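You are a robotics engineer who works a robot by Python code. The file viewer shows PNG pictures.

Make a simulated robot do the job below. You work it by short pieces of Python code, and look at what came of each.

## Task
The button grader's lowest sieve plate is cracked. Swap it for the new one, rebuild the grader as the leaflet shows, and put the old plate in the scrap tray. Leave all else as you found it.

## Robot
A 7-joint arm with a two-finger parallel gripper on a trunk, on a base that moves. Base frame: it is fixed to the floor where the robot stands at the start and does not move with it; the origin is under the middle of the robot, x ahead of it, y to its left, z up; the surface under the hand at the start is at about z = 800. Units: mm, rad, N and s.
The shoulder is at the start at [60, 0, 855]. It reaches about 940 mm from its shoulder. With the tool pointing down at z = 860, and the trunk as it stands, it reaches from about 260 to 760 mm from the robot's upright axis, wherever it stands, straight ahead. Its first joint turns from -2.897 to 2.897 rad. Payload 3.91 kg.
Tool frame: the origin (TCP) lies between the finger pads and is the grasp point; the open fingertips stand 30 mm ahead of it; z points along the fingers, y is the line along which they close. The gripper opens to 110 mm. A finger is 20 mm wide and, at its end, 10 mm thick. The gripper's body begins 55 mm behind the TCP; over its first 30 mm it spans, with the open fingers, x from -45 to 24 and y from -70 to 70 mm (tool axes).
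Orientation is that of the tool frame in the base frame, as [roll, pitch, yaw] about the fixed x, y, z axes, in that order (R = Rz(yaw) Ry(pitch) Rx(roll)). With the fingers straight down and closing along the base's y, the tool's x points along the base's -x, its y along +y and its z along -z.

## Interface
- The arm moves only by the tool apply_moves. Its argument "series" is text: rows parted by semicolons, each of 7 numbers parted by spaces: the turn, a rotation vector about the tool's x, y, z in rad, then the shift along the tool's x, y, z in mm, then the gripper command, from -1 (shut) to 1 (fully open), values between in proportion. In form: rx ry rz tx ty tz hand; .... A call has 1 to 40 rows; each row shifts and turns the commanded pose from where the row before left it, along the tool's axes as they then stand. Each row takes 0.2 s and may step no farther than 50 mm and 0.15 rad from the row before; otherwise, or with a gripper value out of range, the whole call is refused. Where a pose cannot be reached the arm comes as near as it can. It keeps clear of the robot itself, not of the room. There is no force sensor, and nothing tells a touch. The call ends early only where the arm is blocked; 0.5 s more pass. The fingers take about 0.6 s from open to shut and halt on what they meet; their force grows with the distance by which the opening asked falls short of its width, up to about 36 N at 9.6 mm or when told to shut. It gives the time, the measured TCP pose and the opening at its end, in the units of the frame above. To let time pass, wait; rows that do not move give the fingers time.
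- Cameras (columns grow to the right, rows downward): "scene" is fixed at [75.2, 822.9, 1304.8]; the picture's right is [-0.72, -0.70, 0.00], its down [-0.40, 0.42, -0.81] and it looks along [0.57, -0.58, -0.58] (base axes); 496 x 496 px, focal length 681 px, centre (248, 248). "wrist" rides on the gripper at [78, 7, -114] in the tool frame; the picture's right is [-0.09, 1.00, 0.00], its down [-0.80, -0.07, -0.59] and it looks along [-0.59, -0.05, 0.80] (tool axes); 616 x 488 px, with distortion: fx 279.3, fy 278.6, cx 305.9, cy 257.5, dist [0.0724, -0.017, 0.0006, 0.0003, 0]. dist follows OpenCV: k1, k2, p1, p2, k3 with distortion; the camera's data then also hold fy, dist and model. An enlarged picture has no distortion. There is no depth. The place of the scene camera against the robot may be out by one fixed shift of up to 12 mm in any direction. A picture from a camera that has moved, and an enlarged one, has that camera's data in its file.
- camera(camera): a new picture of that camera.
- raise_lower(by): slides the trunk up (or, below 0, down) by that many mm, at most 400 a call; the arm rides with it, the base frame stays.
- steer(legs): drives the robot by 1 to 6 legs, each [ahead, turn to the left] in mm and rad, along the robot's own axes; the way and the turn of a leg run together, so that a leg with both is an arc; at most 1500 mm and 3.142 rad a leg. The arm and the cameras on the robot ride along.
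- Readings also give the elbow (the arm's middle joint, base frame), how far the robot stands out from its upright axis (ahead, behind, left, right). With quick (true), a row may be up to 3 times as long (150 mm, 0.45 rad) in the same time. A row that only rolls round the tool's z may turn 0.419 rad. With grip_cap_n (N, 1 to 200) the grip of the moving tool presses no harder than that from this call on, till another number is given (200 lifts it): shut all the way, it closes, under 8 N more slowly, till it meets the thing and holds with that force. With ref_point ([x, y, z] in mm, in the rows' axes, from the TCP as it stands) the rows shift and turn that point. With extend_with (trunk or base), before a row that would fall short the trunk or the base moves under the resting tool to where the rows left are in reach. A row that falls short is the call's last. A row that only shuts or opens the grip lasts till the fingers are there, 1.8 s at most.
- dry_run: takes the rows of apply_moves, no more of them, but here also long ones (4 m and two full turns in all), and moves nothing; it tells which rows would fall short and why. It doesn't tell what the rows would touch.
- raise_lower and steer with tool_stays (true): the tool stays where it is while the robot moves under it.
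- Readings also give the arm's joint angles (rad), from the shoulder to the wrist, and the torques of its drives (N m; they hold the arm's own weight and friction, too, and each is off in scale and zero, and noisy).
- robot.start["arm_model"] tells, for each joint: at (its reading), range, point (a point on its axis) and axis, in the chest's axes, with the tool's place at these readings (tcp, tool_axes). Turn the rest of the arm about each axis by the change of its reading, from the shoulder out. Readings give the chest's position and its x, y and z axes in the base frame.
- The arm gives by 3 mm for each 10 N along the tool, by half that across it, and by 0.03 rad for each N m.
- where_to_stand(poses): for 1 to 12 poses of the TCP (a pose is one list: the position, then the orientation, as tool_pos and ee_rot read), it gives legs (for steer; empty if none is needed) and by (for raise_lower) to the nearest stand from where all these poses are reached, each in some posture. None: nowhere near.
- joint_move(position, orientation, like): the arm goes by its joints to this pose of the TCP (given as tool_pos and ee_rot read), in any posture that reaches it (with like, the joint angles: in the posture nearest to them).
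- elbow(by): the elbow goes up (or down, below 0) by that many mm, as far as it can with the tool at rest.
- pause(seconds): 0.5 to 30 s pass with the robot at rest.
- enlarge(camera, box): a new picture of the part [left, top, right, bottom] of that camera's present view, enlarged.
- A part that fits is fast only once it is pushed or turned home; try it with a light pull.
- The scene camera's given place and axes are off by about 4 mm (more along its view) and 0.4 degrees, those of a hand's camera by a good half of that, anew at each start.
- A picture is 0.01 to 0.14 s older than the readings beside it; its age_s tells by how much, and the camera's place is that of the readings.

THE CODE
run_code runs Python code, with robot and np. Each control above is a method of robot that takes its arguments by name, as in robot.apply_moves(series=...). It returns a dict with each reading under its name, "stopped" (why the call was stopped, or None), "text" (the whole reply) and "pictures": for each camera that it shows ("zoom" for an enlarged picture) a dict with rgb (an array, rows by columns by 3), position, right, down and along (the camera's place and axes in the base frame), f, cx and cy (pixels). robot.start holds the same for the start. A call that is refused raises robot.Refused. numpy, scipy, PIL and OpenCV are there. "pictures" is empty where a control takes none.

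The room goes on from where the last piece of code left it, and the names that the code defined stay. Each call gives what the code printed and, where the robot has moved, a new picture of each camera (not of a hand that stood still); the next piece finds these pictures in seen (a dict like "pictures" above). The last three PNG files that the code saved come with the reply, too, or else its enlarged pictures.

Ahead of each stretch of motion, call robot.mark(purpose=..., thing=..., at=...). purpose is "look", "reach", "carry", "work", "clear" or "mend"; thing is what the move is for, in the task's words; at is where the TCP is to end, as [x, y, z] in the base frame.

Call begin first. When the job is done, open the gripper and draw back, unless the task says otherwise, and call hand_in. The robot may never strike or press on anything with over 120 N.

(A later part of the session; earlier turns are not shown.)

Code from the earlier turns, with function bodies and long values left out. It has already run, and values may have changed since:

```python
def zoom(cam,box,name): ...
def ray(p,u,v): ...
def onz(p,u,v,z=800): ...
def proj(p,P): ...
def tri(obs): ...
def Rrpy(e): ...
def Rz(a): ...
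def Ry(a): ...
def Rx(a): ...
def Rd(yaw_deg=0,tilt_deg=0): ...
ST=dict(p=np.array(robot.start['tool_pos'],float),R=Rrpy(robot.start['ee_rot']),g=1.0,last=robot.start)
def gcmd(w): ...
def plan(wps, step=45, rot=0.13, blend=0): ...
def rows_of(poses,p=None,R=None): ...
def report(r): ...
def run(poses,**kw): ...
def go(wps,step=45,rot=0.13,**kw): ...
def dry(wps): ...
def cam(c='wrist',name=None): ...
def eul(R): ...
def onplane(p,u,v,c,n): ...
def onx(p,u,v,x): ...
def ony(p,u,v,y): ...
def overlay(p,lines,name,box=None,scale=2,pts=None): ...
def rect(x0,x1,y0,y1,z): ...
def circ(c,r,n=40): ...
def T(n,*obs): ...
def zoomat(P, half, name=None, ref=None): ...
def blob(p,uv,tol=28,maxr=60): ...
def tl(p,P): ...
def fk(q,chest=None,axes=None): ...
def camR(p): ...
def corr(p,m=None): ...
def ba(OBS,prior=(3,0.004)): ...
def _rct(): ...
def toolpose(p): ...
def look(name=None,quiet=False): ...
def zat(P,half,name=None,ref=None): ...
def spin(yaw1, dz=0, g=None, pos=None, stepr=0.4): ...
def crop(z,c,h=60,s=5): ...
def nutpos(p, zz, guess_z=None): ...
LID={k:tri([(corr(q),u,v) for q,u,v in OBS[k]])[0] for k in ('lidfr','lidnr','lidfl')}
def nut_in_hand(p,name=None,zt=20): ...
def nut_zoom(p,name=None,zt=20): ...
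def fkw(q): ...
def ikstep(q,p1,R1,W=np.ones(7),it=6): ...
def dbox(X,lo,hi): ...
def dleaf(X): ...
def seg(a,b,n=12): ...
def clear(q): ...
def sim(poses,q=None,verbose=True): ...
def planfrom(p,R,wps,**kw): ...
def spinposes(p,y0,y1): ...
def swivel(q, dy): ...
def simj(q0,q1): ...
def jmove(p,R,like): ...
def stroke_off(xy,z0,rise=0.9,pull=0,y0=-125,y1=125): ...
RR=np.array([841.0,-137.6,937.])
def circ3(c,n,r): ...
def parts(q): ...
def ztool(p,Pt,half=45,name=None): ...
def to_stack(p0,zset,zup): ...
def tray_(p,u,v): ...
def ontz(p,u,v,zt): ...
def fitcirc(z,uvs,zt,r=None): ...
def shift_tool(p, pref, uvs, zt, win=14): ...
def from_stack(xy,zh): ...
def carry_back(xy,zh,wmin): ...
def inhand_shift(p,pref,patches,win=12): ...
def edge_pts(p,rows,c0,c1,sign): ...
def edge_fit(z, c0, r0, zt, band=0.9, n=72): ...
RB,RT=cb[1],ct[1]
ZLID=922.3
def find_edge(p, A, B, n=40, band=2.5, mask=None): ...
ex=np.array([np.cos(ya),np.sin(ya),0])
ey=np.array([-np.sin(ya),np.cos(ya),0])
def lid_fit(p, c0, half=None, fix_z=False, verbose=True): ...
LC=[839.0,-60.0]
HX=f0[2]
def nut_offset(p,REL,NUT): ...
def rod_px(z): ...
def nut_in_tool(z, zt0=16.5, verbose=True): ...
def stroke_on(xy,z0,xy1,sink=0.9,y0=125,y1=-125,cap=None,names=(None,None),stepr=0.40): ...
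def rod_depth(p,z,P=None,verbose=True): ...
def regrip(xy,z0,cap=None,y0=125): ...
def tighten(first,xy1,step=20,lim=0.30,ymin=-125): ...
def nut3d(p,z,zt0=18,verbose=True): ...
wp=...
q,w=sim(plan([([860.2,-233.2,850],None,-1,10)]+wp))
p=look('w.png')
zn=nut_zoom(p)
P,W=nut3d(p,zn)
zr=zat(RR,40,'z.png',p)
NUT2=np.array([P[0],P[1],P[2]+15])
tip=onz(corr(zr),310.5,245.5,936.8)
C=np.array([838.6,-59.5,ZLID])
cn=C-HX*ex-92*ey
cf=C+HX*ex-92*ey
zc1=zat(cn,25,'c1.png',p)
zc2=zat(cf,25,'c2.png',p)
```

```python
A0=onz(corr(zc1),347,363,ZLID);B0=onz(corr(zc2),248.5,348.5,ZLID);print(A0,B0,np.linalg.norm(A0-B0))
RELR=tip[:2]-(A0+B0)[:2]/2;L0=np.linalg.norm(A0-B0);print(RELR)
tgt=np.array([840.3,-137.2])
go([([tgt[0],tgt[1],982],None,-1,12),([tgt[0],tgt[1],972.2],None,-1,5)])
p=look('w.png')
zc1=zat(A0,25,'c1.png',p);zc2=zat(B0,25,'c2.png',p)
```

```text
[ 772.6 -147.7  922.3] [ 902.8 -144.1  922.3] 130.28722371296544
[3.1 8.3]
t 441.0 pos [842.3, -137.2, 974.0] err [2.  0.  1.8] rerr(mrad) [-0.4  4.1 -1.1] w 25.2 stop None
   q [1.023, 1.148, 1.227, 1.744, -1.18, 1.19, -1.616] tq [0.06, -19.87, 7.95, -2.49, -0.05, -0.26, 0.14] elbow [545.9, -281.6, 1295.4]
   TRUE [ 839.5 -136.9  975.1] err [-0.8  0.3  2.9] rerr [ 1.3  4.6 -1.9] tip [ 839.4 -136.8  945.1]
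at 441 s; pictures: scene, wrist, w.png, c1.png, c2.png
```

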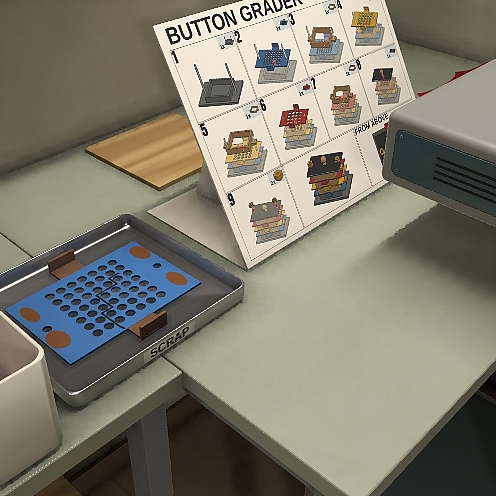

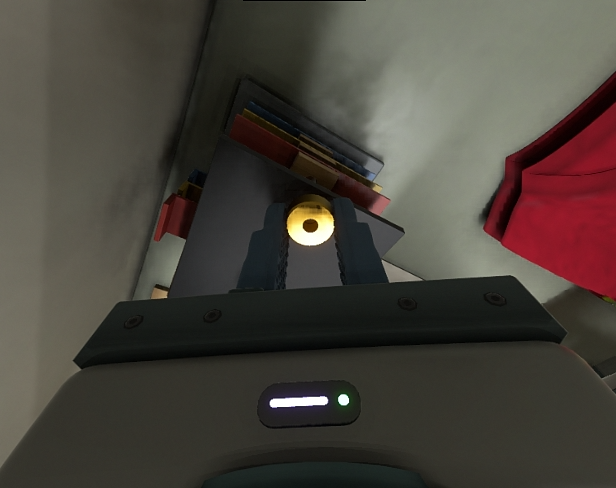

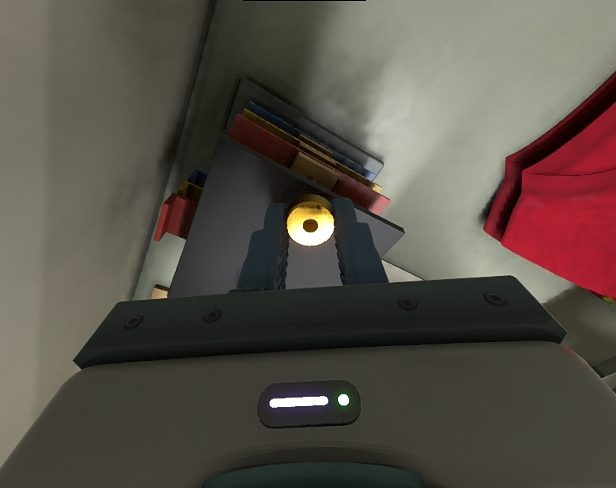

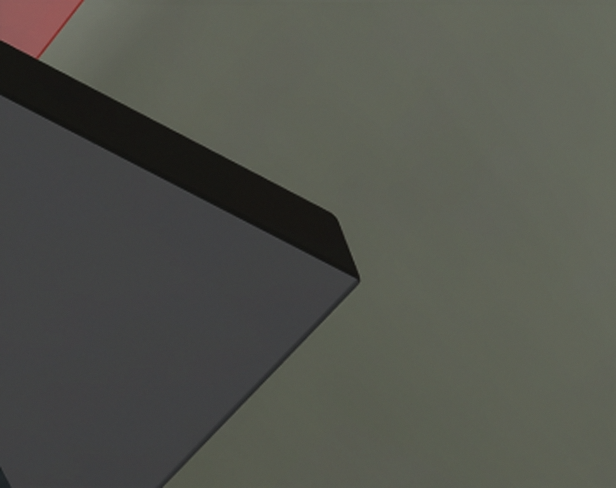

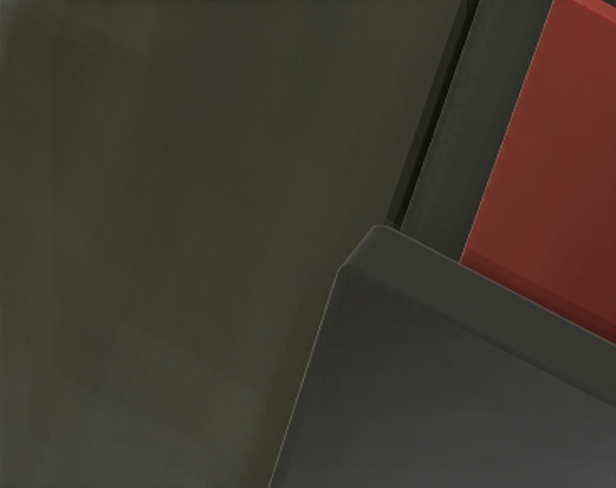

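```python
print(LID)
def tri(r1,r2):
    A=np.zeros((3,3));b=np.zeros(3)
    for O,D in (r1,r2):
        D=D/np.linalg.norm(D);M=np.eye(3)-np.outer(D,D);A+=M;b+=M@O
    return np.linalg.solve(A,b)
for zz in (922.3,928,932,935,938,941):
    A1=onz(corr(zc1),358,280,zz);B1=onz(corr(zc2),339,270,zz);print(zz,A1,B1,round(np.linalg.norm(A1-B1),2))
zs=zat([838,-146,915],90,'z.png',p)
zs2=ztool(p,[10,0,30],50,'z2.png')
```

```text
{'lidfr': array([ 902.4, -149.9,  922.5]), 'lidnr': array([ 780.3, -152.7,  921.7]), 'lidfl': array([898.9,  32.9, 923.1])}
922.3 [ 769.2 -147.4  922.3] [ 901.6 -143.5  922.3] 132.49
928 [ 773.  -149.3  928. ] [ 900.9 -145.6  928. ] 127.94
932 [ 775.7 -150.7  932. ] [ 900.4 -147.   932. ] 124.75
935 [ 777.7 -151.7  935. ] [ 900.  -148.1  935. ] 122.35
938 [ 779.7 -152.7  938. ] [ 899.6 -149.2  938. ] 119.96
941 [ 781.7 -153.7  941. ] [ 899.2 -150.3  941. ] 117.56
at 441 s; pictures: z.png, z2.png
```

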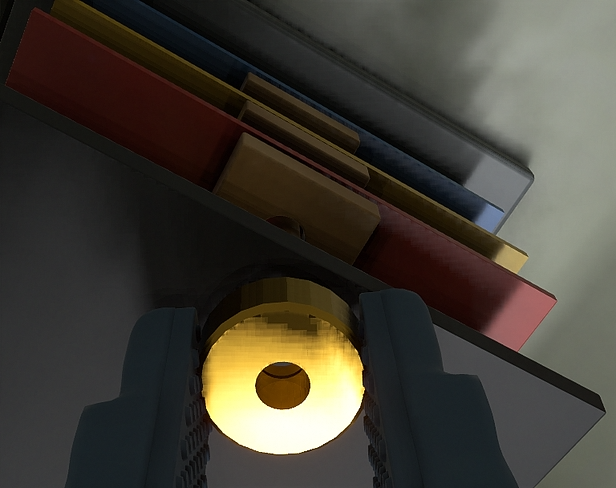

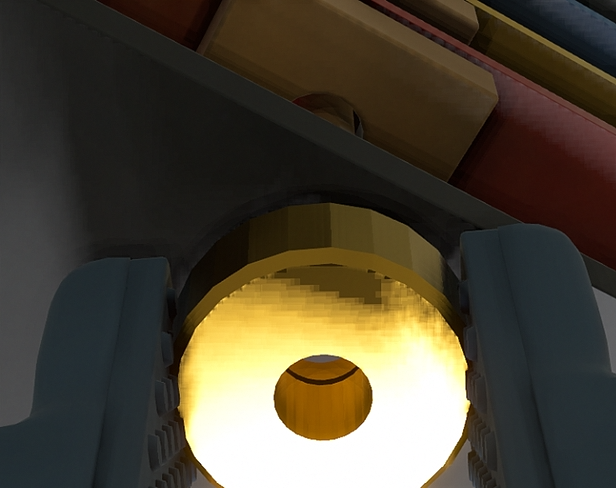

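```python
wp=[([841,-142,988],Rd(123),-1,16),([850,-190,988],Rd(108),-1),([858,-228,955],Rd(95),-1),([860,-233,900],Rd(90),-1),([860,-233.2,845],Rd(90),-1,30),([860,-233.2,832.2],Rd(90),-1,5)]
q,w=sim(plan(wp));print(w);assert w['shelf'][0]>25 and w['back'][0]>15
robot.mark(purpose='mend',thing='right nut, set down to ease the left nut',at=[860,-233.2,832.2])
go(wp);ST['yaw']=90
p=look();zn=nut_zoom(p,'z.png');P,W=nut3d(p,zn)
```

```text
sim {'back': (36, 'body', 13)} jmargin 0.7 q [1.01, 1.36, 0.98, 1.49, -1.27, 1.02, -1.23] elbow [ 561.6 -299.4 1212. ]
{'shelf': (222, 'wrist', 1), 'brk': (287, 'wrist', 1), 'brk2': (276, 'wrist', 0), 'leaf': (130, 'body', 0), 'back': (36, 'body', 13), 'side': (145, 'elb', 9), 'chest': (207, 'elb', 13)}
t 444.0 pos [860.0, -231.7, 833.8] err [0.  1.5 1.6] rerr(mrad) [-1.  -0.6  2.8] w 25.2 stop None
   q [1.0, 1.363, 0.988, 1.497, -1.279, 1.023, -1.229] tq [-0.55, -22.41, 7.56, -1.94, -0.03, -0.22, 0.06] elbow [558.4, -302.4, 1213.7]
   TRUE [ 858.9 -233.   834. ] err [-1.1  0.2  1.8] rerr [-0.8 -1.2  4.2] tip [ 859. -233.  804.]
   nut top in tool [1.25, 0.25, 17.45] score 0.07 world [858.7, -234.23, 816.6]
at 444 s; pictures: scene, wrist, z.png
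```

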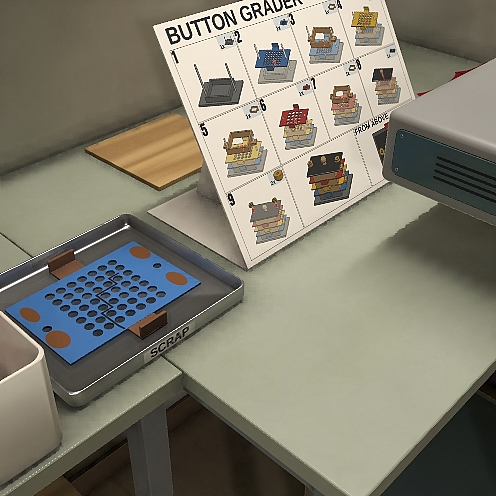

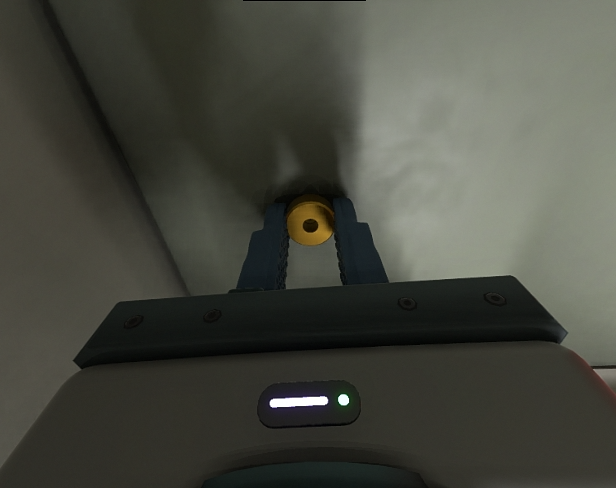

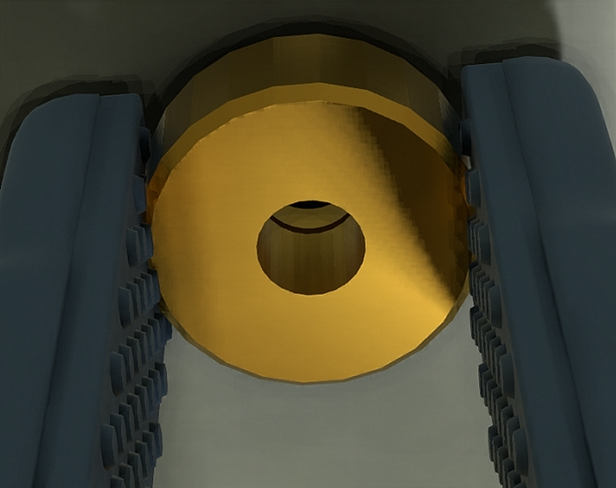

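```python
go([([860,-233.2,830.8],None,-1)])
go([(None,None,gcmd(40))])
assert ST['last']['width']>34
p=look();zn=nut_zoom(p);P,W=nut3d(p,zn);N2=W[:2].copy()
wp=[([860,-233.2,880],Rd(90),gcmd(40),30),([859,-230,960],Rd(88),gcmd(40)),([852,-190,995],Rd(62),gcmd(40)),([842,-60,1005],Rd(-20),gcmd(40)),([838.3,14,990],Rd(-78),gcmd(40)),([838.3,18.2,972],Rd(-85),gcmd(40),18)]
q,w=sim(plan(wp));print(w);assert w['shelf'][0]>25 and w['back'][0]>15
robot.mark(purpose='mend',thing='left nut',at=[838.3,18.2,956])
go(wp);ST['yaw']=-85
p=look('w.png');zn=zat([838,18,937],45,'z.png',p)
zt=(p['tR'].T@(np.array([838,18,936.8])-p['tp']));P,W=nut3d(p,zn,zt[2]);rod_depth(p,zn,P)
```

```text
t 444.5 pos [860.2, -232.0, 831.1] err [0.2 1.2 0.3] rerr(mrad) [-1.  -0.6  2.8] w 25.2 stop None
   q [0.998, 1.365, 0.986, 1.496, -1.279, 1.021, -1.23] tq [-0.4, -22.8, 7.48, -1.89, 0.13, -0.14, 0.05] elbow [558.4, -302.4, 1213.7]
t 445.0 pos [860.3, -232.1, 831.0] err [0.3 1.1 0.2] rerr(mrad) [-1.  -0.6  2.8] w 40.0 stop None
   q [0.998, 1.365, 0.986, 1.496, -1.279, 1.021, -1.23] tq [-0.15, -22.01, 7.37, -1.87, 0.04, -0.16, 0.12] elbow [561.9, -301.5, 1209.4]
   TRUE [ 857.8 -232.1  832.6] err [-2.2  1.1  1.8] rerr [-0.3  1.4  6.7] tip [ 857.8 -232.1  802.6]
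   nut top in tool [1.27, 0.28, 17.25] score 0.09 world [857.52, -233.37, 815.31]
  sim {'back': (36, 'body', 4)} jmargin 0.73 q [0.42, 0.75, 0.6, 1.83, -0.59, 0.75, 2.0] elbow [ 599.4  -91.8 1411. ]
{'shelf': (87, 'fore', 27), 'brk': (151, 'wrist', 27), 'brk2': (135, 'wrist', 28), 'leaf': (83, 'cam', 17), 'back': (36, 'body', 4), 'side': (144, 'elb', 0), 'chest': (214, 'elb', 0)}
t 451.6 pos [837.2, 19.0, 973.4] err [-1.1  0.8  1.4] rerr(mrad) [-1.   0.5  5.9] w 40.0 stop None
   q [0.393, 0.738, 0.588, 1.833, -0.583, 0.749, 1.986] tq [0.17, -18.26, 3.79, -4.54, 0.03, -0.15, 0.05] elbow [598.8, -91.0, 1415.3]
   TRUE [835.8  19.2 972.4] err [-2.5  1.   0.4] rerr [-0.8 -0.2  4.7] tip [835.8  19.2 942.4]
   nut top in tool [0.82, 0.6, 36.01] score 0.09 world [836.33, 20.08, 936.35]
   rod end below nut top 0.0 score 60.3
at 452 s; pictures: scene, wrist, w.png, z.png
```

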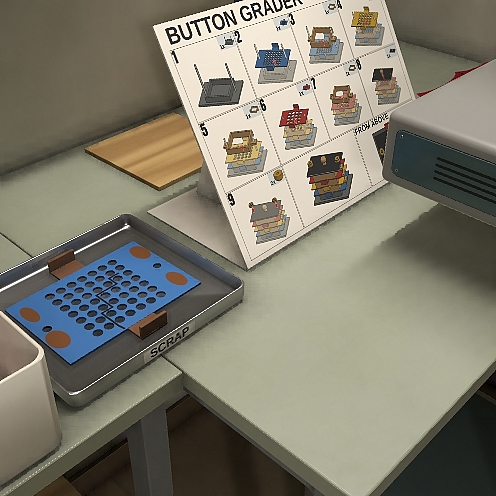

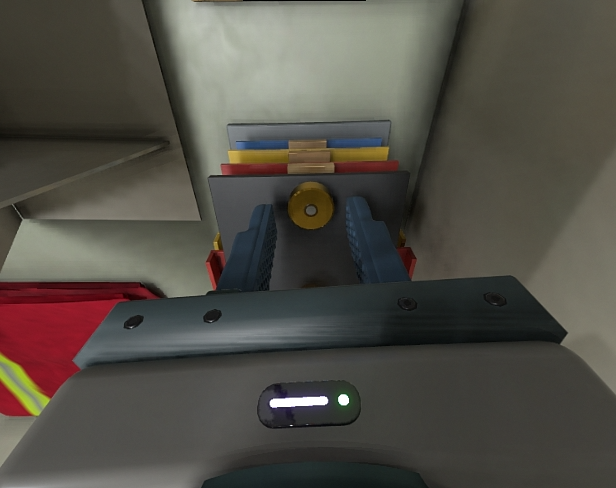

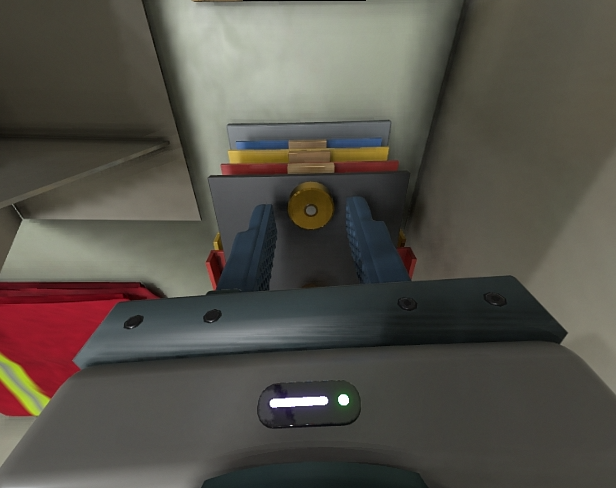

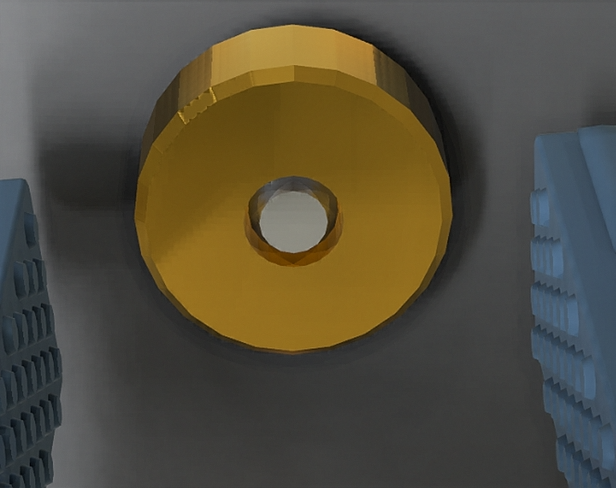

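```python
go([([838.4,18.3,962],None,gcmd(38),10),([838.4,18.3,955.2],None,gcmd(36),7)])
go([(None,None,-1)]);assert 23<ST['last']['width']<29
pa=look();za=nut_zoom(pa,'za.png');P,W=nut3d(pa,za);rod_depth(pa,za,P)
q,w=sim(spinposes(ST['p'],-85,90),verbose=False);assert w['shelf'][0]>25,w
spin(90,pos=[838.2,18.6,955.9])
pb=look();zb=nut_zoom(pb,'zb.png');P,W=nut3d(pb,zb);rod_depth(pb,zb,P)
```

```text
t 452.7 pos [837.9, 19.3, 955.9] err [-0.5  1.   0.7] rerr(mrad) [-1.   0.5  5.9] w 35.9 stop None
   q [0.374, 0.768, 0.562, 1.831, -0.599, 0.719, 1.998] tq [0.08, -19.37, 3.44, -4.13, 0.09, -0.17, 0.11] elbow [605.2, -87.9, 1402.9]
t 453.2 pos [837.8, 19.2, 955.7] err [-0.6  0.9  0.5] rerr(mrad) [-1.   0.5  5.9] w 26.9 stop None
   q [0.372, 0.768, 0.562, 1.831, -0.599, 0.719, 1.998] tq [-0.01, -17.99, 3.43, -4.09, 0.1, -0.39, 0.05] elbow [605.2, -87.9, 1402.9]
   TRUE [837.1  19.1 956.1] err [-1.3  0.8  0.9] rerr [-3.9  0.6  4.5] tip [837.1  19.  926.1]
   nut top in tool [0.46, 0.21, 19.53] score 0.14 world [837.25, 19.48, 936.58]
   rod end below nut top 0.05 score 47.3
t 455.3 pos [839.3, 18.5, 957.3] err [ 1.1 -0.1  1.4] rerr(mrad) [ 0.  -2.6  2.8] w 25.0 stop None
   q [0.717, 1.084, 1.129, 1.833, -1.154, 1.065, -0.686] tq [0.15, -20.37, 9.01, -5.01, -0.64, -0.74, 0.05] elbow [613.6, -200.6, 1316.2]
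   TRUE [836.4  17.4 956. ] err [-1.8 -1.2  0.1] rerr [-1.3 -1.5  1.6] tip [836.5  17.3 926. ]
   nut top in tool [1.04, 0.36, 18.12] score 0.35 world [836.11, 16.3, 937.88]
   rod end below nut top 0.9 score 82.0
at 455 s; pictures: scene, wrist, za.png, zb.png
```

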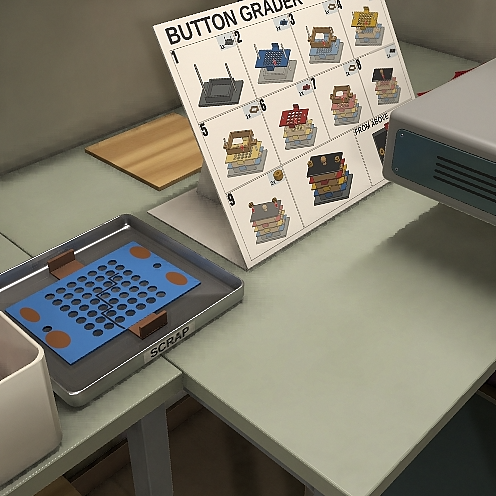

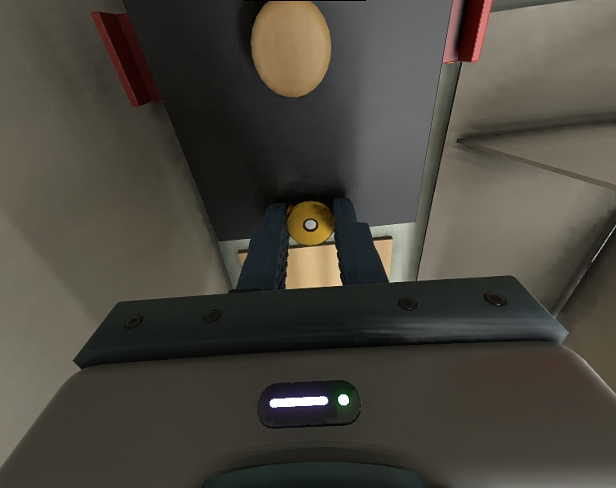

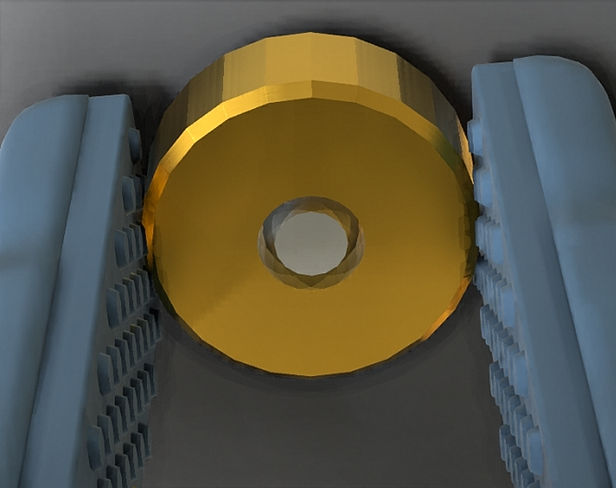

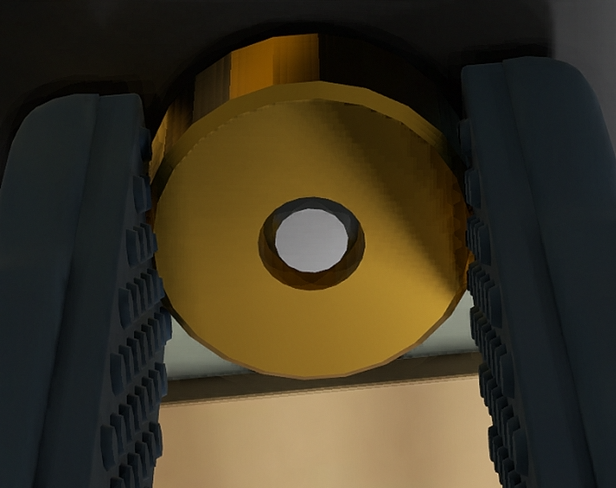

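```python
_rd=rod_depth
def rod_depth(p,z,P=None,verbose=True):
    if P is None: P,W=nut3d(p,z,verbose=False)
    c,rb,res=edge_fit(z,P[:2],RB,P[2],band=0.5)
    return _rd(p,z,np.array([c[0],c[1],P[2]]),verbose)
rod_depth(pa,za);rod_depth(pb,zb)
for k in ('d1','z0'): rod_depth(globals()[k],globals()[k])
run([(ST['p'].copy(),ST['R'],gcmd(36))])
q,w=sim(spinposes(ST['p'],90,-85),verbose=False);assert w['shelf'][0]>25,w
spin(-85,pos=[838.4,18.6,955.8])
go([(None,None,-1)]);assert 23<ST['last']['width']<29
pa=look();za=nut_zoom(pa,'za.png');P,W=nut3d(pa,za);rod_depth(pa,za,P)
spin(90,pos=[838.2,18.6,956.5])
pb=look();zb=nut_zoom(pb,'zb.png');P,W=nut3d(pb,zb);rod_depth(pb,zb,P)
f=lid_fit(pb,LC,half=(HX,92.0))
```

```text
rod end below nut top 0.0 score 47.3
   rod end below nut top 0.6 score 91.7
   rod end below nut top 0.85 score 37.1
   rod end below nut top 0.85 score 35.3
t 455.8 pos [839.4, 17.9, 957.2] err [ 1.2 -0.7  1.3] rerr(mrad) [-1.  -2.6  5.8] w 36.0 stop None
   q [0.716, 1.082, 1.131, 1.827, -1.152, 1.066, -0.693] tq [-0.6, -18.81, 7.09, -2.57, 0.11, -0.2, 0.13] elbow [613.6, -200.6, 1316.2]
t 457.9 pos [839.7, 17.8, 957.9] err [ 1.3 -0.8  2.1] rerr(mrad) [ 0.9  0.7 -6.1] w 36.0 stop None
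   q [0.38, 0.768, 0.569, 1.829, -0.599, 0.724, 2.005] tq [-0.35, -18.74, 3.46, -4.64, 0.1, -0.17, 0.09] elbow [609.4, -88.1, 1403.2]
t 458.4 pos [838.8, 18.1, 958.1] err [ 0.4 -0.5  2.3] rerr(mrad) [0.9 0.7 3.9] w 25.2 stop None
   q [0.38, 0.77, 0.571, 1.831, -0.6, 0.724, 1.998] tq [0.66, -18.99, 3.11, -5.43, -0.15, -0.16, 0.03] elbow [609.4, -88.1, 1403.2]
   TRUE [836.9  19.6 956.9] err [-1.5  1.   1.1] rerr [3.2 3.9 4.1] tip [836.8  19.7 926.9]
   nut top in tool [0.56, 0.23, 20.15] score 0.4 world [836.98, 20.24, 936.8]
   rod end below nut top 0.45 score 39.0
t 460.7 pos [837.8, 17.7, 957.6] err [-0.4 -0.9  1.1] rerr(mrad) [-1.  -3.6  6.8] w 25.1 stop None
   q [0.719, 1.084, 1.133, 1.831, -1.155, 1.068, -0.691] tq [0.18, -18.89, 7.52, -4.66, -0.83, -0.82, 0.05] elbow [612.9, -202.4, 1321.4]
   TRUE [836.6  18.7 957.8] err [-1.6  0.1  1.3] rerr [-1.4 -1.6  6.9] tip [836.7  18.6 927.8]
   nut top in tool [1.12, 0.33, 18.91] score 0.39 world [836.35, 17.53, 938.89]
   rod end below nut top 1.2 score 93.1
   lid [837.82, -60.07, 921.62] yaw 1.05 {'far': (39, 41), 'near': (32, 36), 'left': (4, 9), 'right': (0, 0)}
at 461 s; pictures: scene, wrist, za.png, zb.png
```

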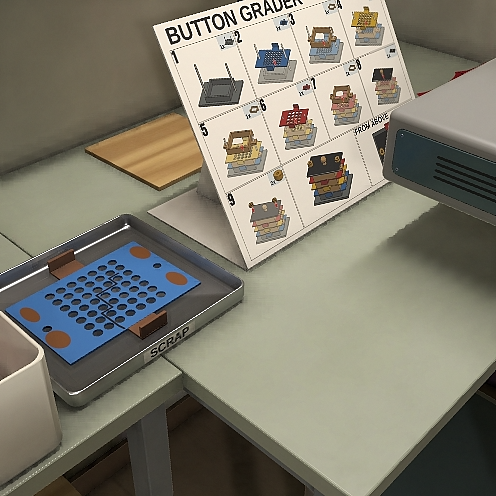

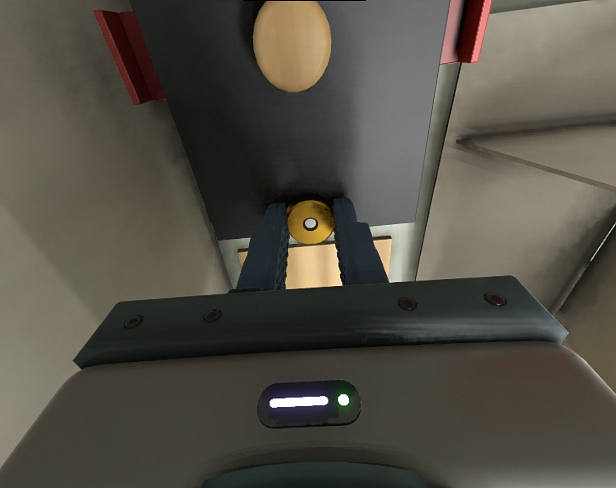

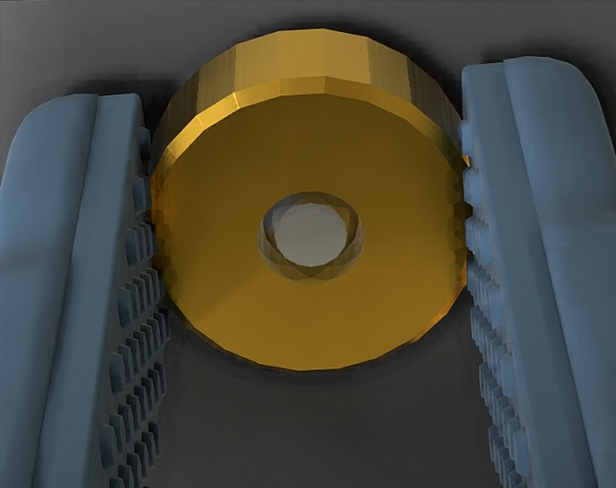

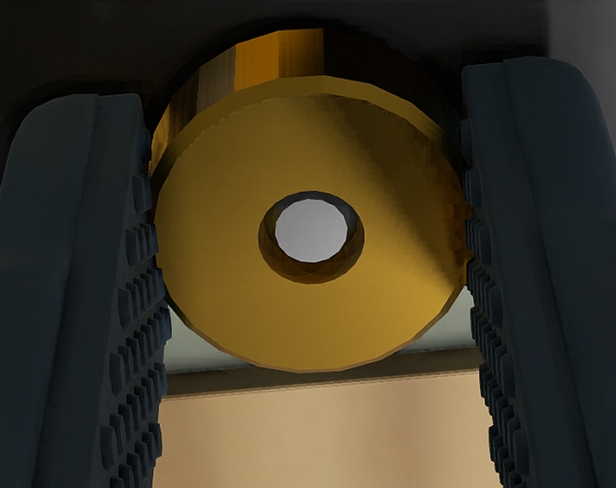

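```python
robot.mark(purpose='clear',thing='left nut',at=[838.3,14,990])
go([(None,None,gcmd(40))]);assert ST['last']['width']>34
robot.mark(purpose='reach',thing='right nut',at=[859.5,-233.2,832.3])
wp1=[([838.3,16,985],Rd(90),gcmd(40),20),([839,-30,1003],Rd(90),gcmd(40)),([841,-130,1005],Rd(90),gcmd(40))]
q,w=sim(plan(wp1));print(w);assert w['shelf'][0]>25 and w['back'][0]>15
go(wp1)
p=look('w.png');zr=zat(RR,40,'z.png',p)
f=lid_fit(p,LC,half=(HX,92.0))
```

```text
t 461.3 pos [839.5, 18.8, 956.9] err [1.3 0.2 0.4] rerr(mrad) [-1.  -3.6 -1.2] w 39.9 stop None
   q [0.717, 1.084, 1.131, 1.829, -1.154, 1.065, -0.686] tq [-0.3, -19.09, 6.99, -2.42, 0.09, -0.24, 0.13] elbow [612.6, -200.9, 1315.8]
  sim {'back': (55, 'body', 6)} jmargin 0.74 q [1.02, 1.05, 1.2, 1.75, -1.08, 1.17, -1.04] elbow [ 539.9 -266.4 1331.2]
{'shelf': (120, 'fore', 1), 'brk': (155, 'wrist', 1), 'brk2': (138, 'fore', 1), 'leaf': (106, 'body', 0), 'back': (55, 'body', 6), 'side': (175, 'elb', 6), 'chest': (279, 'elb', 6)}
t 463.1 pos [844.3, -128.8, 1007.0] err [3.3 1.2 2. ] rerr(mrad) [ 1.  -1.6 -3.2] w 39.9 stop None
   q [1.005, 1.051, 1.213, 1.74, -1.077, 1.175, -1.04] tq [-0.53, -19.17, 7.25, -2.95, -0.03, -0.24, 0.11] elbow [540.3, -266.4, 1332.0]
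   TRUE [ 843.  -128.3 1007.7] err [2.  1.7 2.7] rerr [ 0.6 -1.5 -0. ] tip [ 843.  -128.3  977.7]
   lid [838.52, -59.97, 921.98] yaw 1.47 {'far': (6, 8), 'near': (17, 20), 'left': (0, 0), 'right': (17, 67)}
at 463 s; pictures: scene, wrist, w.png, z.png
```

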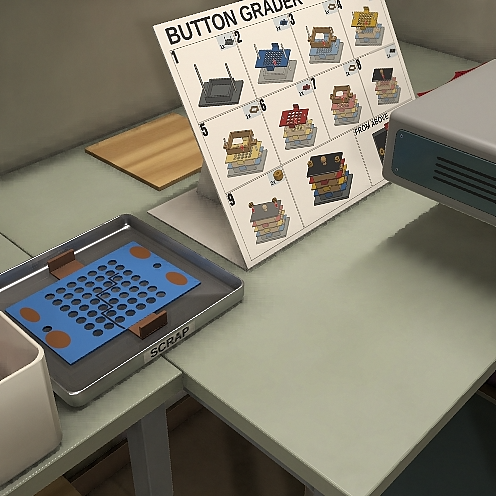

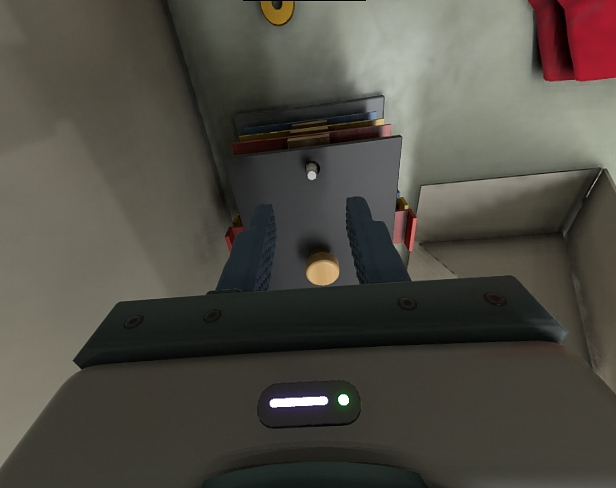

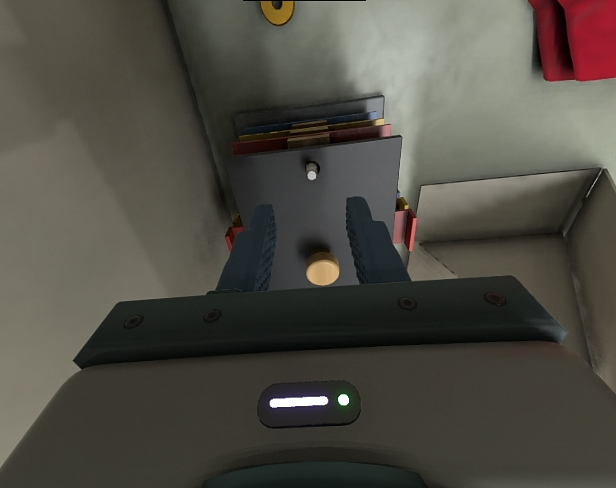

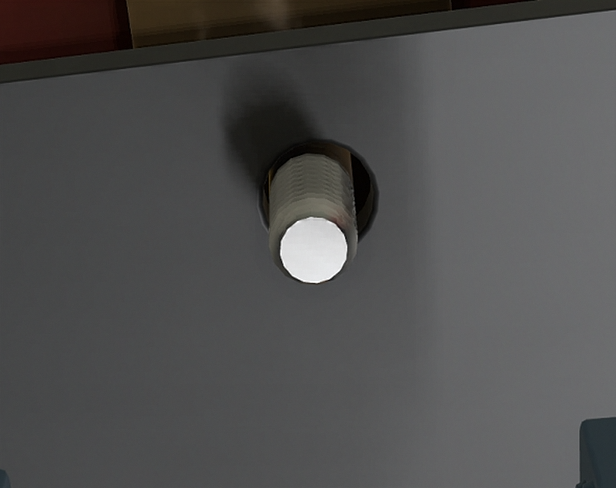

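```python
wp=[([850,-190,992],Rd(90),gcmd(40)),([858,-228,955],Rd(90),gcmd(40)),([859.3,-233.2,900],Rd(90),gcmd(40)),([859.3,-233.2,845],Rd(90),gcmd(40),28),([859.3,-233.2,832.3],Rd(90),gcmd(38),6.5)]
q,w=sim(plan(wp));assert w['shelf'][0]>25 and w['back'][0]>15
go(wp)
p=look();zn=nut_zoom(p,'z.png');P,W=nut3d(p,zn)
```

```text
sim {'back': (37, 'body', 9)} jmargin 0.69 q [1.02, 1.37, 0.99, 1.49, -1.28, 1.02, -1.23] elbow [ 560.  -301.  1209.8]
t 465.6 pos [859.6, -232.7, 832.9] err [0.3 0.5 0.6] rerr(mrad) [-3.   2.6 -2.2] w 38.1 stop None
   q [0.995, 1.363, 0.981, 1.491, -1.274, 1.019, -1.23] tq [0.1, -22.7, 7.43, -1.63, 0.0, -0.21, 0.12] elbow [561.4, -298.9, 1211.4]
   TRUE [ 858.5 -234.   832.2] err [-0.8 -0.8 -0.1] rerr [-0.7  3.4  1.3] tip [ 858.4 -234.   802.2]
   nut top in tool [0.32, 0.43, 17.71] score 0.06 world [858.03, -234.31, 814.51]
at 466 s; pictures: scene, wrist, z.png
```

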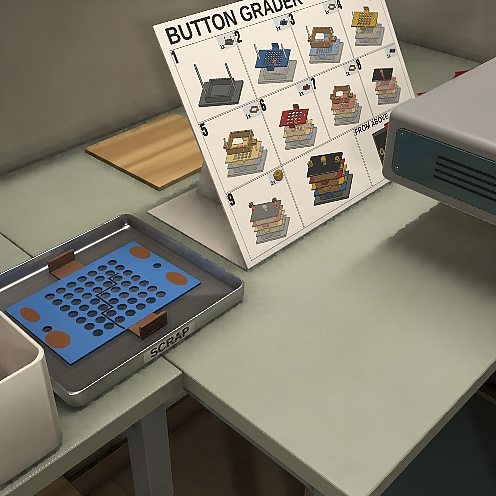

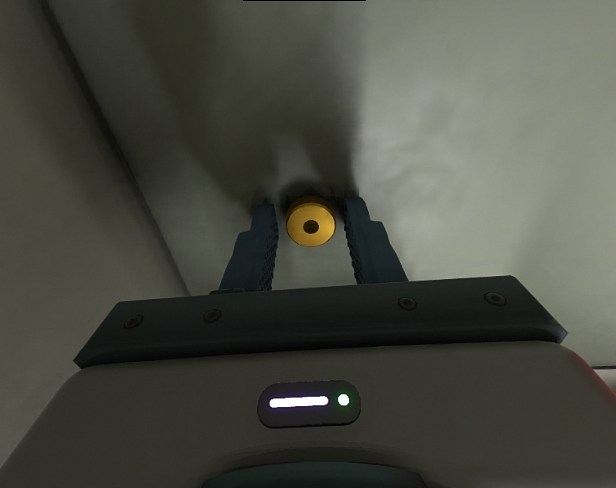

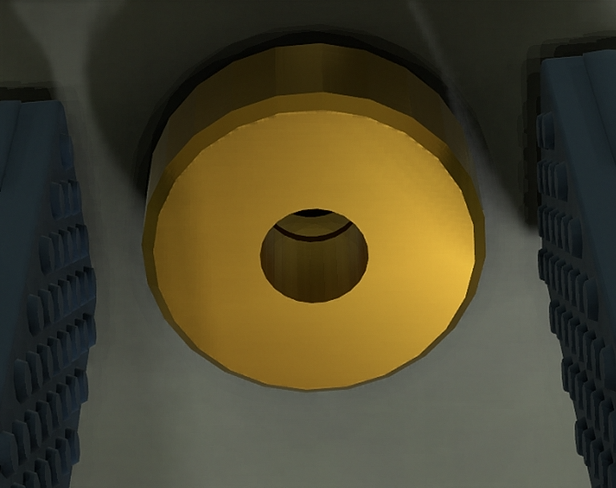

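```python
go([(None,None,-1)])
assert 23<ST['last']['width']<28
wp=[([859.3,-233,900],Rd(90),-1,35),([857,-226,975],Rd(100),-1,40),([848,-185,1004],Rd(115),-1,40),([841,-145,1006],Rd(125),-1,30),([840.2,-137.4,1006],Rd(125),-1,8)]
robot.mark(purpose='carry',thing='right nut',at=[841.0,-137.6,959.0])
q,w=sim(plan([([859.3,-233.2,850],None,-1,10)]+wp));assert w['shelf'][0]>25 and w['back'][0]>15
go([([859.3,-233.2,850],None,-1,10)])
assert 23<ST['last']['width']<28
go(wp);ST['yaw']=125
p=look();zn=nut_zoom(p);P,W=nut3d(p,zn);NUT2=np.array([P[0],P[1],P[2]+15])
zr=zat(RR,40,'z.png',p)
cn=LID['lidnr'];cf=LID['lidfr']
zc1=zat(cn,25,'c1.png',p);zc2=zat(cf,25,'c2.png',p)
```

```text
t 466.2 pos [859.3, -232.3, 832.9] err [0.  0.9 0.6] rerr(mrad) [-1.   2.6 -2.2] w 24.8 stop None
   q [0.997, 1.363, 0.981, 1.492, -1.274, 1.019, -1.23] tq [-0.28, -21.8, 7.38, -2.2, 0.07, -0.1, 0.04] elbow [561.4, -298.9, 1211.4]
  sim {'back': (36, 'body', 5)} jmargin 0.71 q [1.06, 1.1, 1.27, 1.74, -1.13, 1.22, -1.64] elbow [ 535.4 -280.1 1314.5]
t 467.0 pos [859.4, -234.3, 849.9] err [ 0.1 -1.1 -0.1] rerr(mrad) [-3.   2.6 -2.2] w 24.8 stop None
   q [1.014, 1.335, 1.009, 1.515, -1.264, 1.045, -1.229] tq [-0.06, -22.02, 7.6, -2.39, 0.11, -0.08, 0.06] elbow [555.6, -301.9, 1221.3]
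t 469.3 pos [840.5, -136.1, 1008.3] err [0.3 1.3 2.3] rerr(mrad) [4.  4.8 2.9] w 24.8 stop None
   q [1.042, 1.108, 1.278, 1.738, -1.133, 1.237, -1.641] tq [-0.43, -19.3, 8.32, -3.19, 0.12, -0.13, 0.11] elbow [537.9, -282.4, 1316.0]
   TRUE [ 839.4 -135.9 1007.9] err [-0.8  1.5  1.9] rerr [4.6 4.3 3.1] tip [ 839.3 -135.8  977.9]
   nut top in tool [0.67, 0.23, 17.83] score 0.1 world [839.51, -136.48, 990.05]
at 469 s; pictures: scene, wrist, z.png, c1.png, c2.png
```

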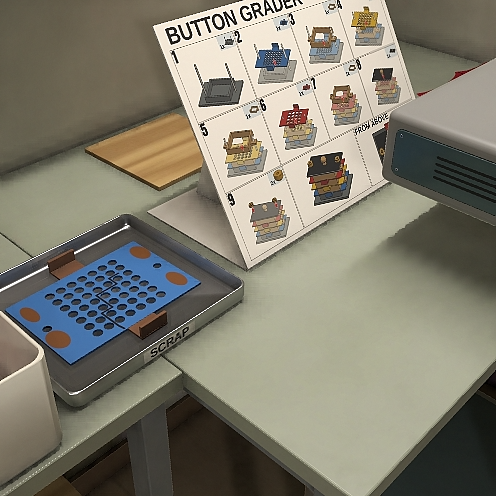

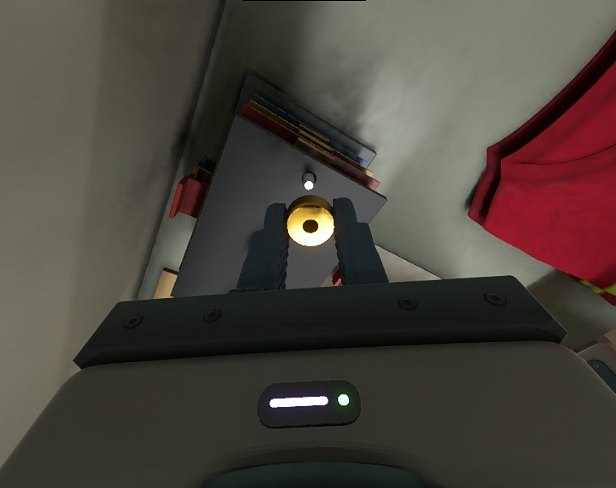

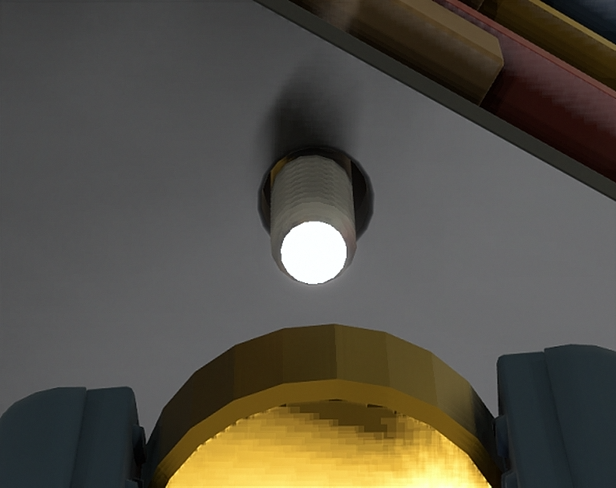

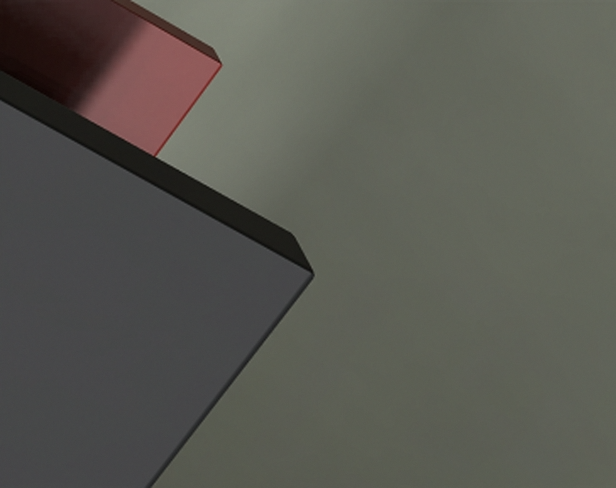

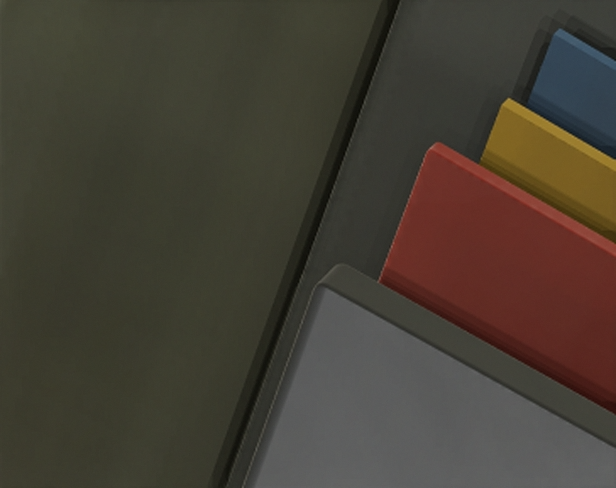

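```python
tip=onz(corr(zr),313.5,252.5,936.8)
A0=onz(corr(zc1),313,274,ZLID);B0=onz(corr(zc2),317,285,ZLID);L0=np.linalg.norm(A0-B0);print(A0,B0,L0)
RELR=tip[:2]-(A0+B0)[:2]/2;print('tip',tip,RELR)
nb=p['tp']+p['tR']@NUT2;dd=tip[:2]-nb[:2];print('nb',nb,dd)
tgt=ST['p'][:2]+dd*0.7;print(tgt)
go([([tgt[0],tgt[1],982],None,-1,12),([tgt[0],tgt[1],971.5],None,-1,5.5)])
p=look()
zc1=zat(A0,25,'c1.png',p);zc2=zat(B0,25,'c2.png',p)
```

```text
[ 779.4 -151.6  922.3] [ 901.4 -148.3  922.3] 122.08575644711877
tip [ 840.6 -137.   936.8] [ 0.1 13. ]
nb [ 839.4 -136.4  975.1] [ 1.1 -0.6]
[ 841.  -137.8]
t 470.6 pos [842.3, -137.2, 973.7] err [1.3 0.6 2.2] rerr(mrad) [-0.5 -1.1  1.9] w 24.8 stop None
   q [1.026, 1.159, 1.232, 1.749, -1.197, 1.192, -1.613] tq [-0.3, -19.82, 7.93, -2.3, -0.02, -0.21, 0.11] elbow [543.0, -284.8, 1296.4]
   TRUE [ 840.7 -138.3  972.7] err [-0.3 -0.5  1.2] rerr [-2.1 -0.7  1.5] tip [ 840.7 -138.4  942.7]
at 471 s; pictures: scene, wrist, c1.png, c2.png
```

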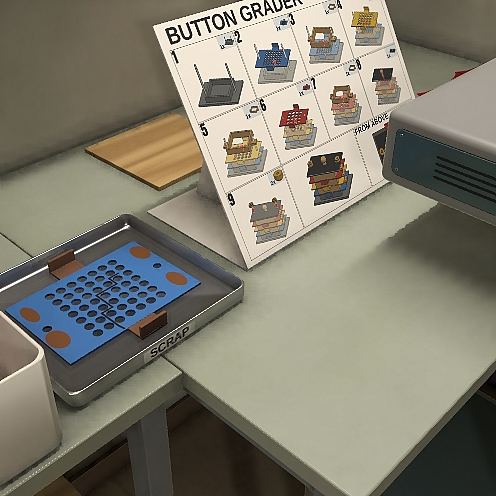

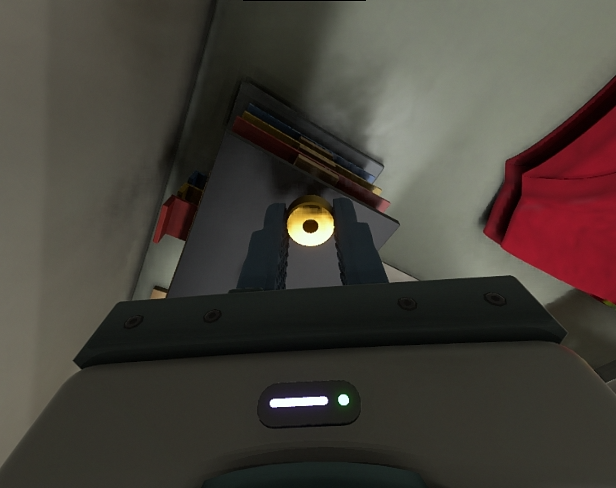

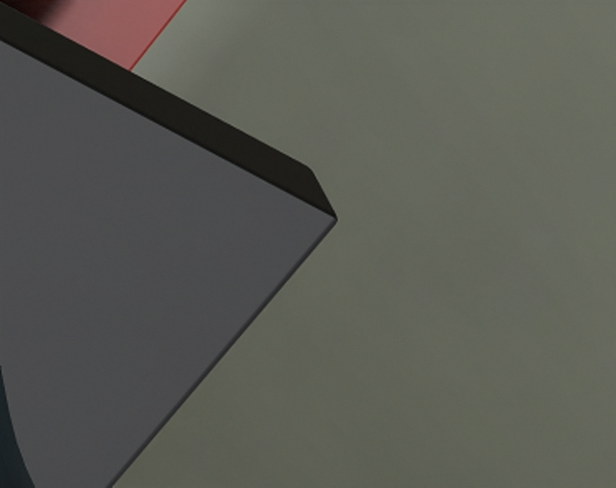

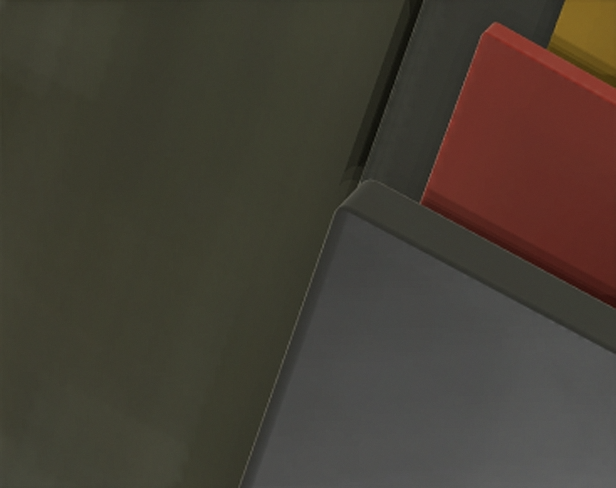

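```python
def off2(p,z1,uv1,z2,uv2):
    f=lambda zz: np.linalg.norm(onz(corr(z1),*uv1,zz)-onz(corr(z2),*uv2,zz))-L0
    from scipy.optimize import brentq
    zz=brentq(f,900,940);nb=p['tp']+p['tR']@NUT2;out=[]
    for z_ in (zz,ZLID):
        A=onz(corr(z1),*uv1,z_);B=onz(corr(z2),*uv2,z_);d_=(A+B)[:2]/2+RELR-nb[:2];out.append(d_)
        print('z',round(z_,2),'rod-nut',np.round(d_,2).tolist(),'gap',round(nb[2]-z_-14.5,2))
    return out
oo=off2(p,zc1,(336,218.5),zc2,(338,207))
```

```text
z 921.6 rod-nut [-0.5, 0.25] gap 3.81
z 922.3 rod-nut [-0.33, 0.02] gap 3.1
at 471 s; pictures: none, as the robot has not moved
```

```python
tgt=ST['p'][:2]+np.array([-0.2,0.1])
go([([tgt[0],tgt[1],963.5],None,-1,2.0)])
p=look();zn=nut_zoom(p,'z.png')
```

```text
t 471.8 pos [842.9, -137.2, 968.1] err [2.1 0.5 4.6] rerr(mrad) [1.2 0.1 1.9] w 24.8 stop None
   q [1.021, 1.166, 1.222, 1.744, -1.203, 1.185, -1.613] tq [-0.48, -17.84, 6.52, -2.95, -0.38, -0.48, 0.09] elbow [546.4, -285.0, 1294.2]
   TRUE [ 840.2 -137.9  968.4] err [-0.6 -0.2  4.9] rerr [-1.2  1.4  1.5] tip [ 840.2 -137.9  938.4]
at 472 s; pictures: scene, wrist, z.png
```

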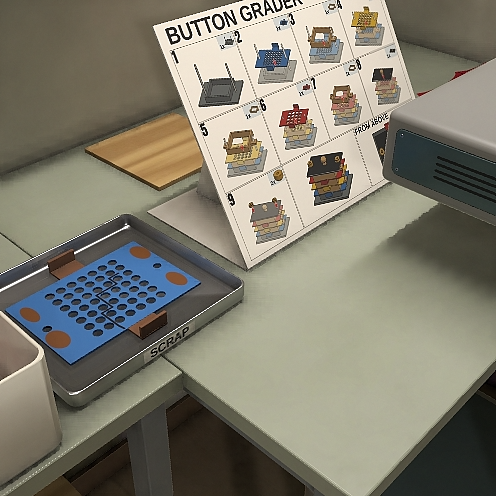

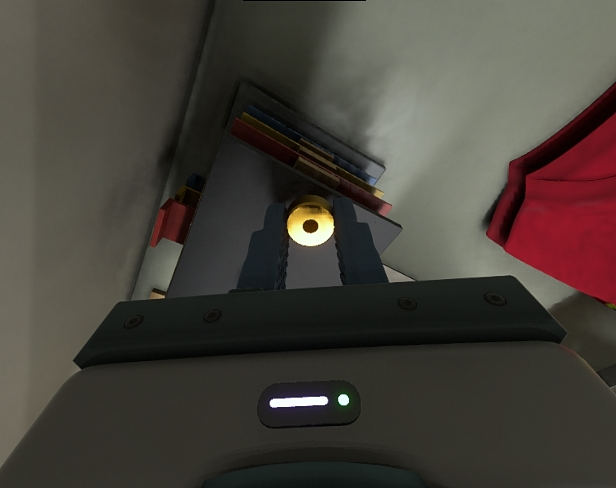

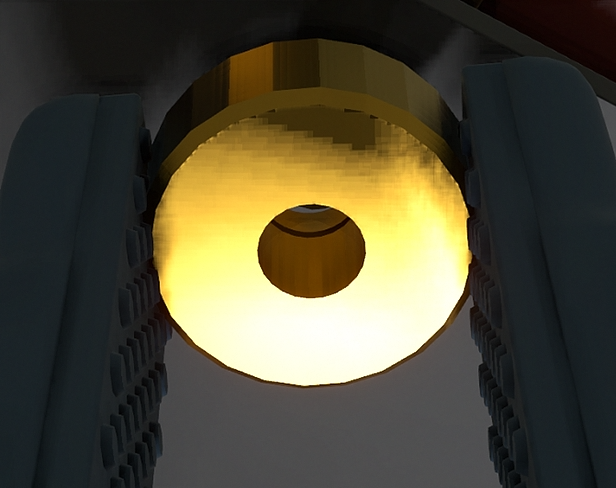

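```python
zc1=zat(A0,25,'c1.png',p);zc2=zat(B0,25,'c2.png',p)
zb_=ztool(p,[0.67,0.2,24],20,'z.png')
```

```text
at 472 s; pictures: c1.png, c2.png, z.png
```

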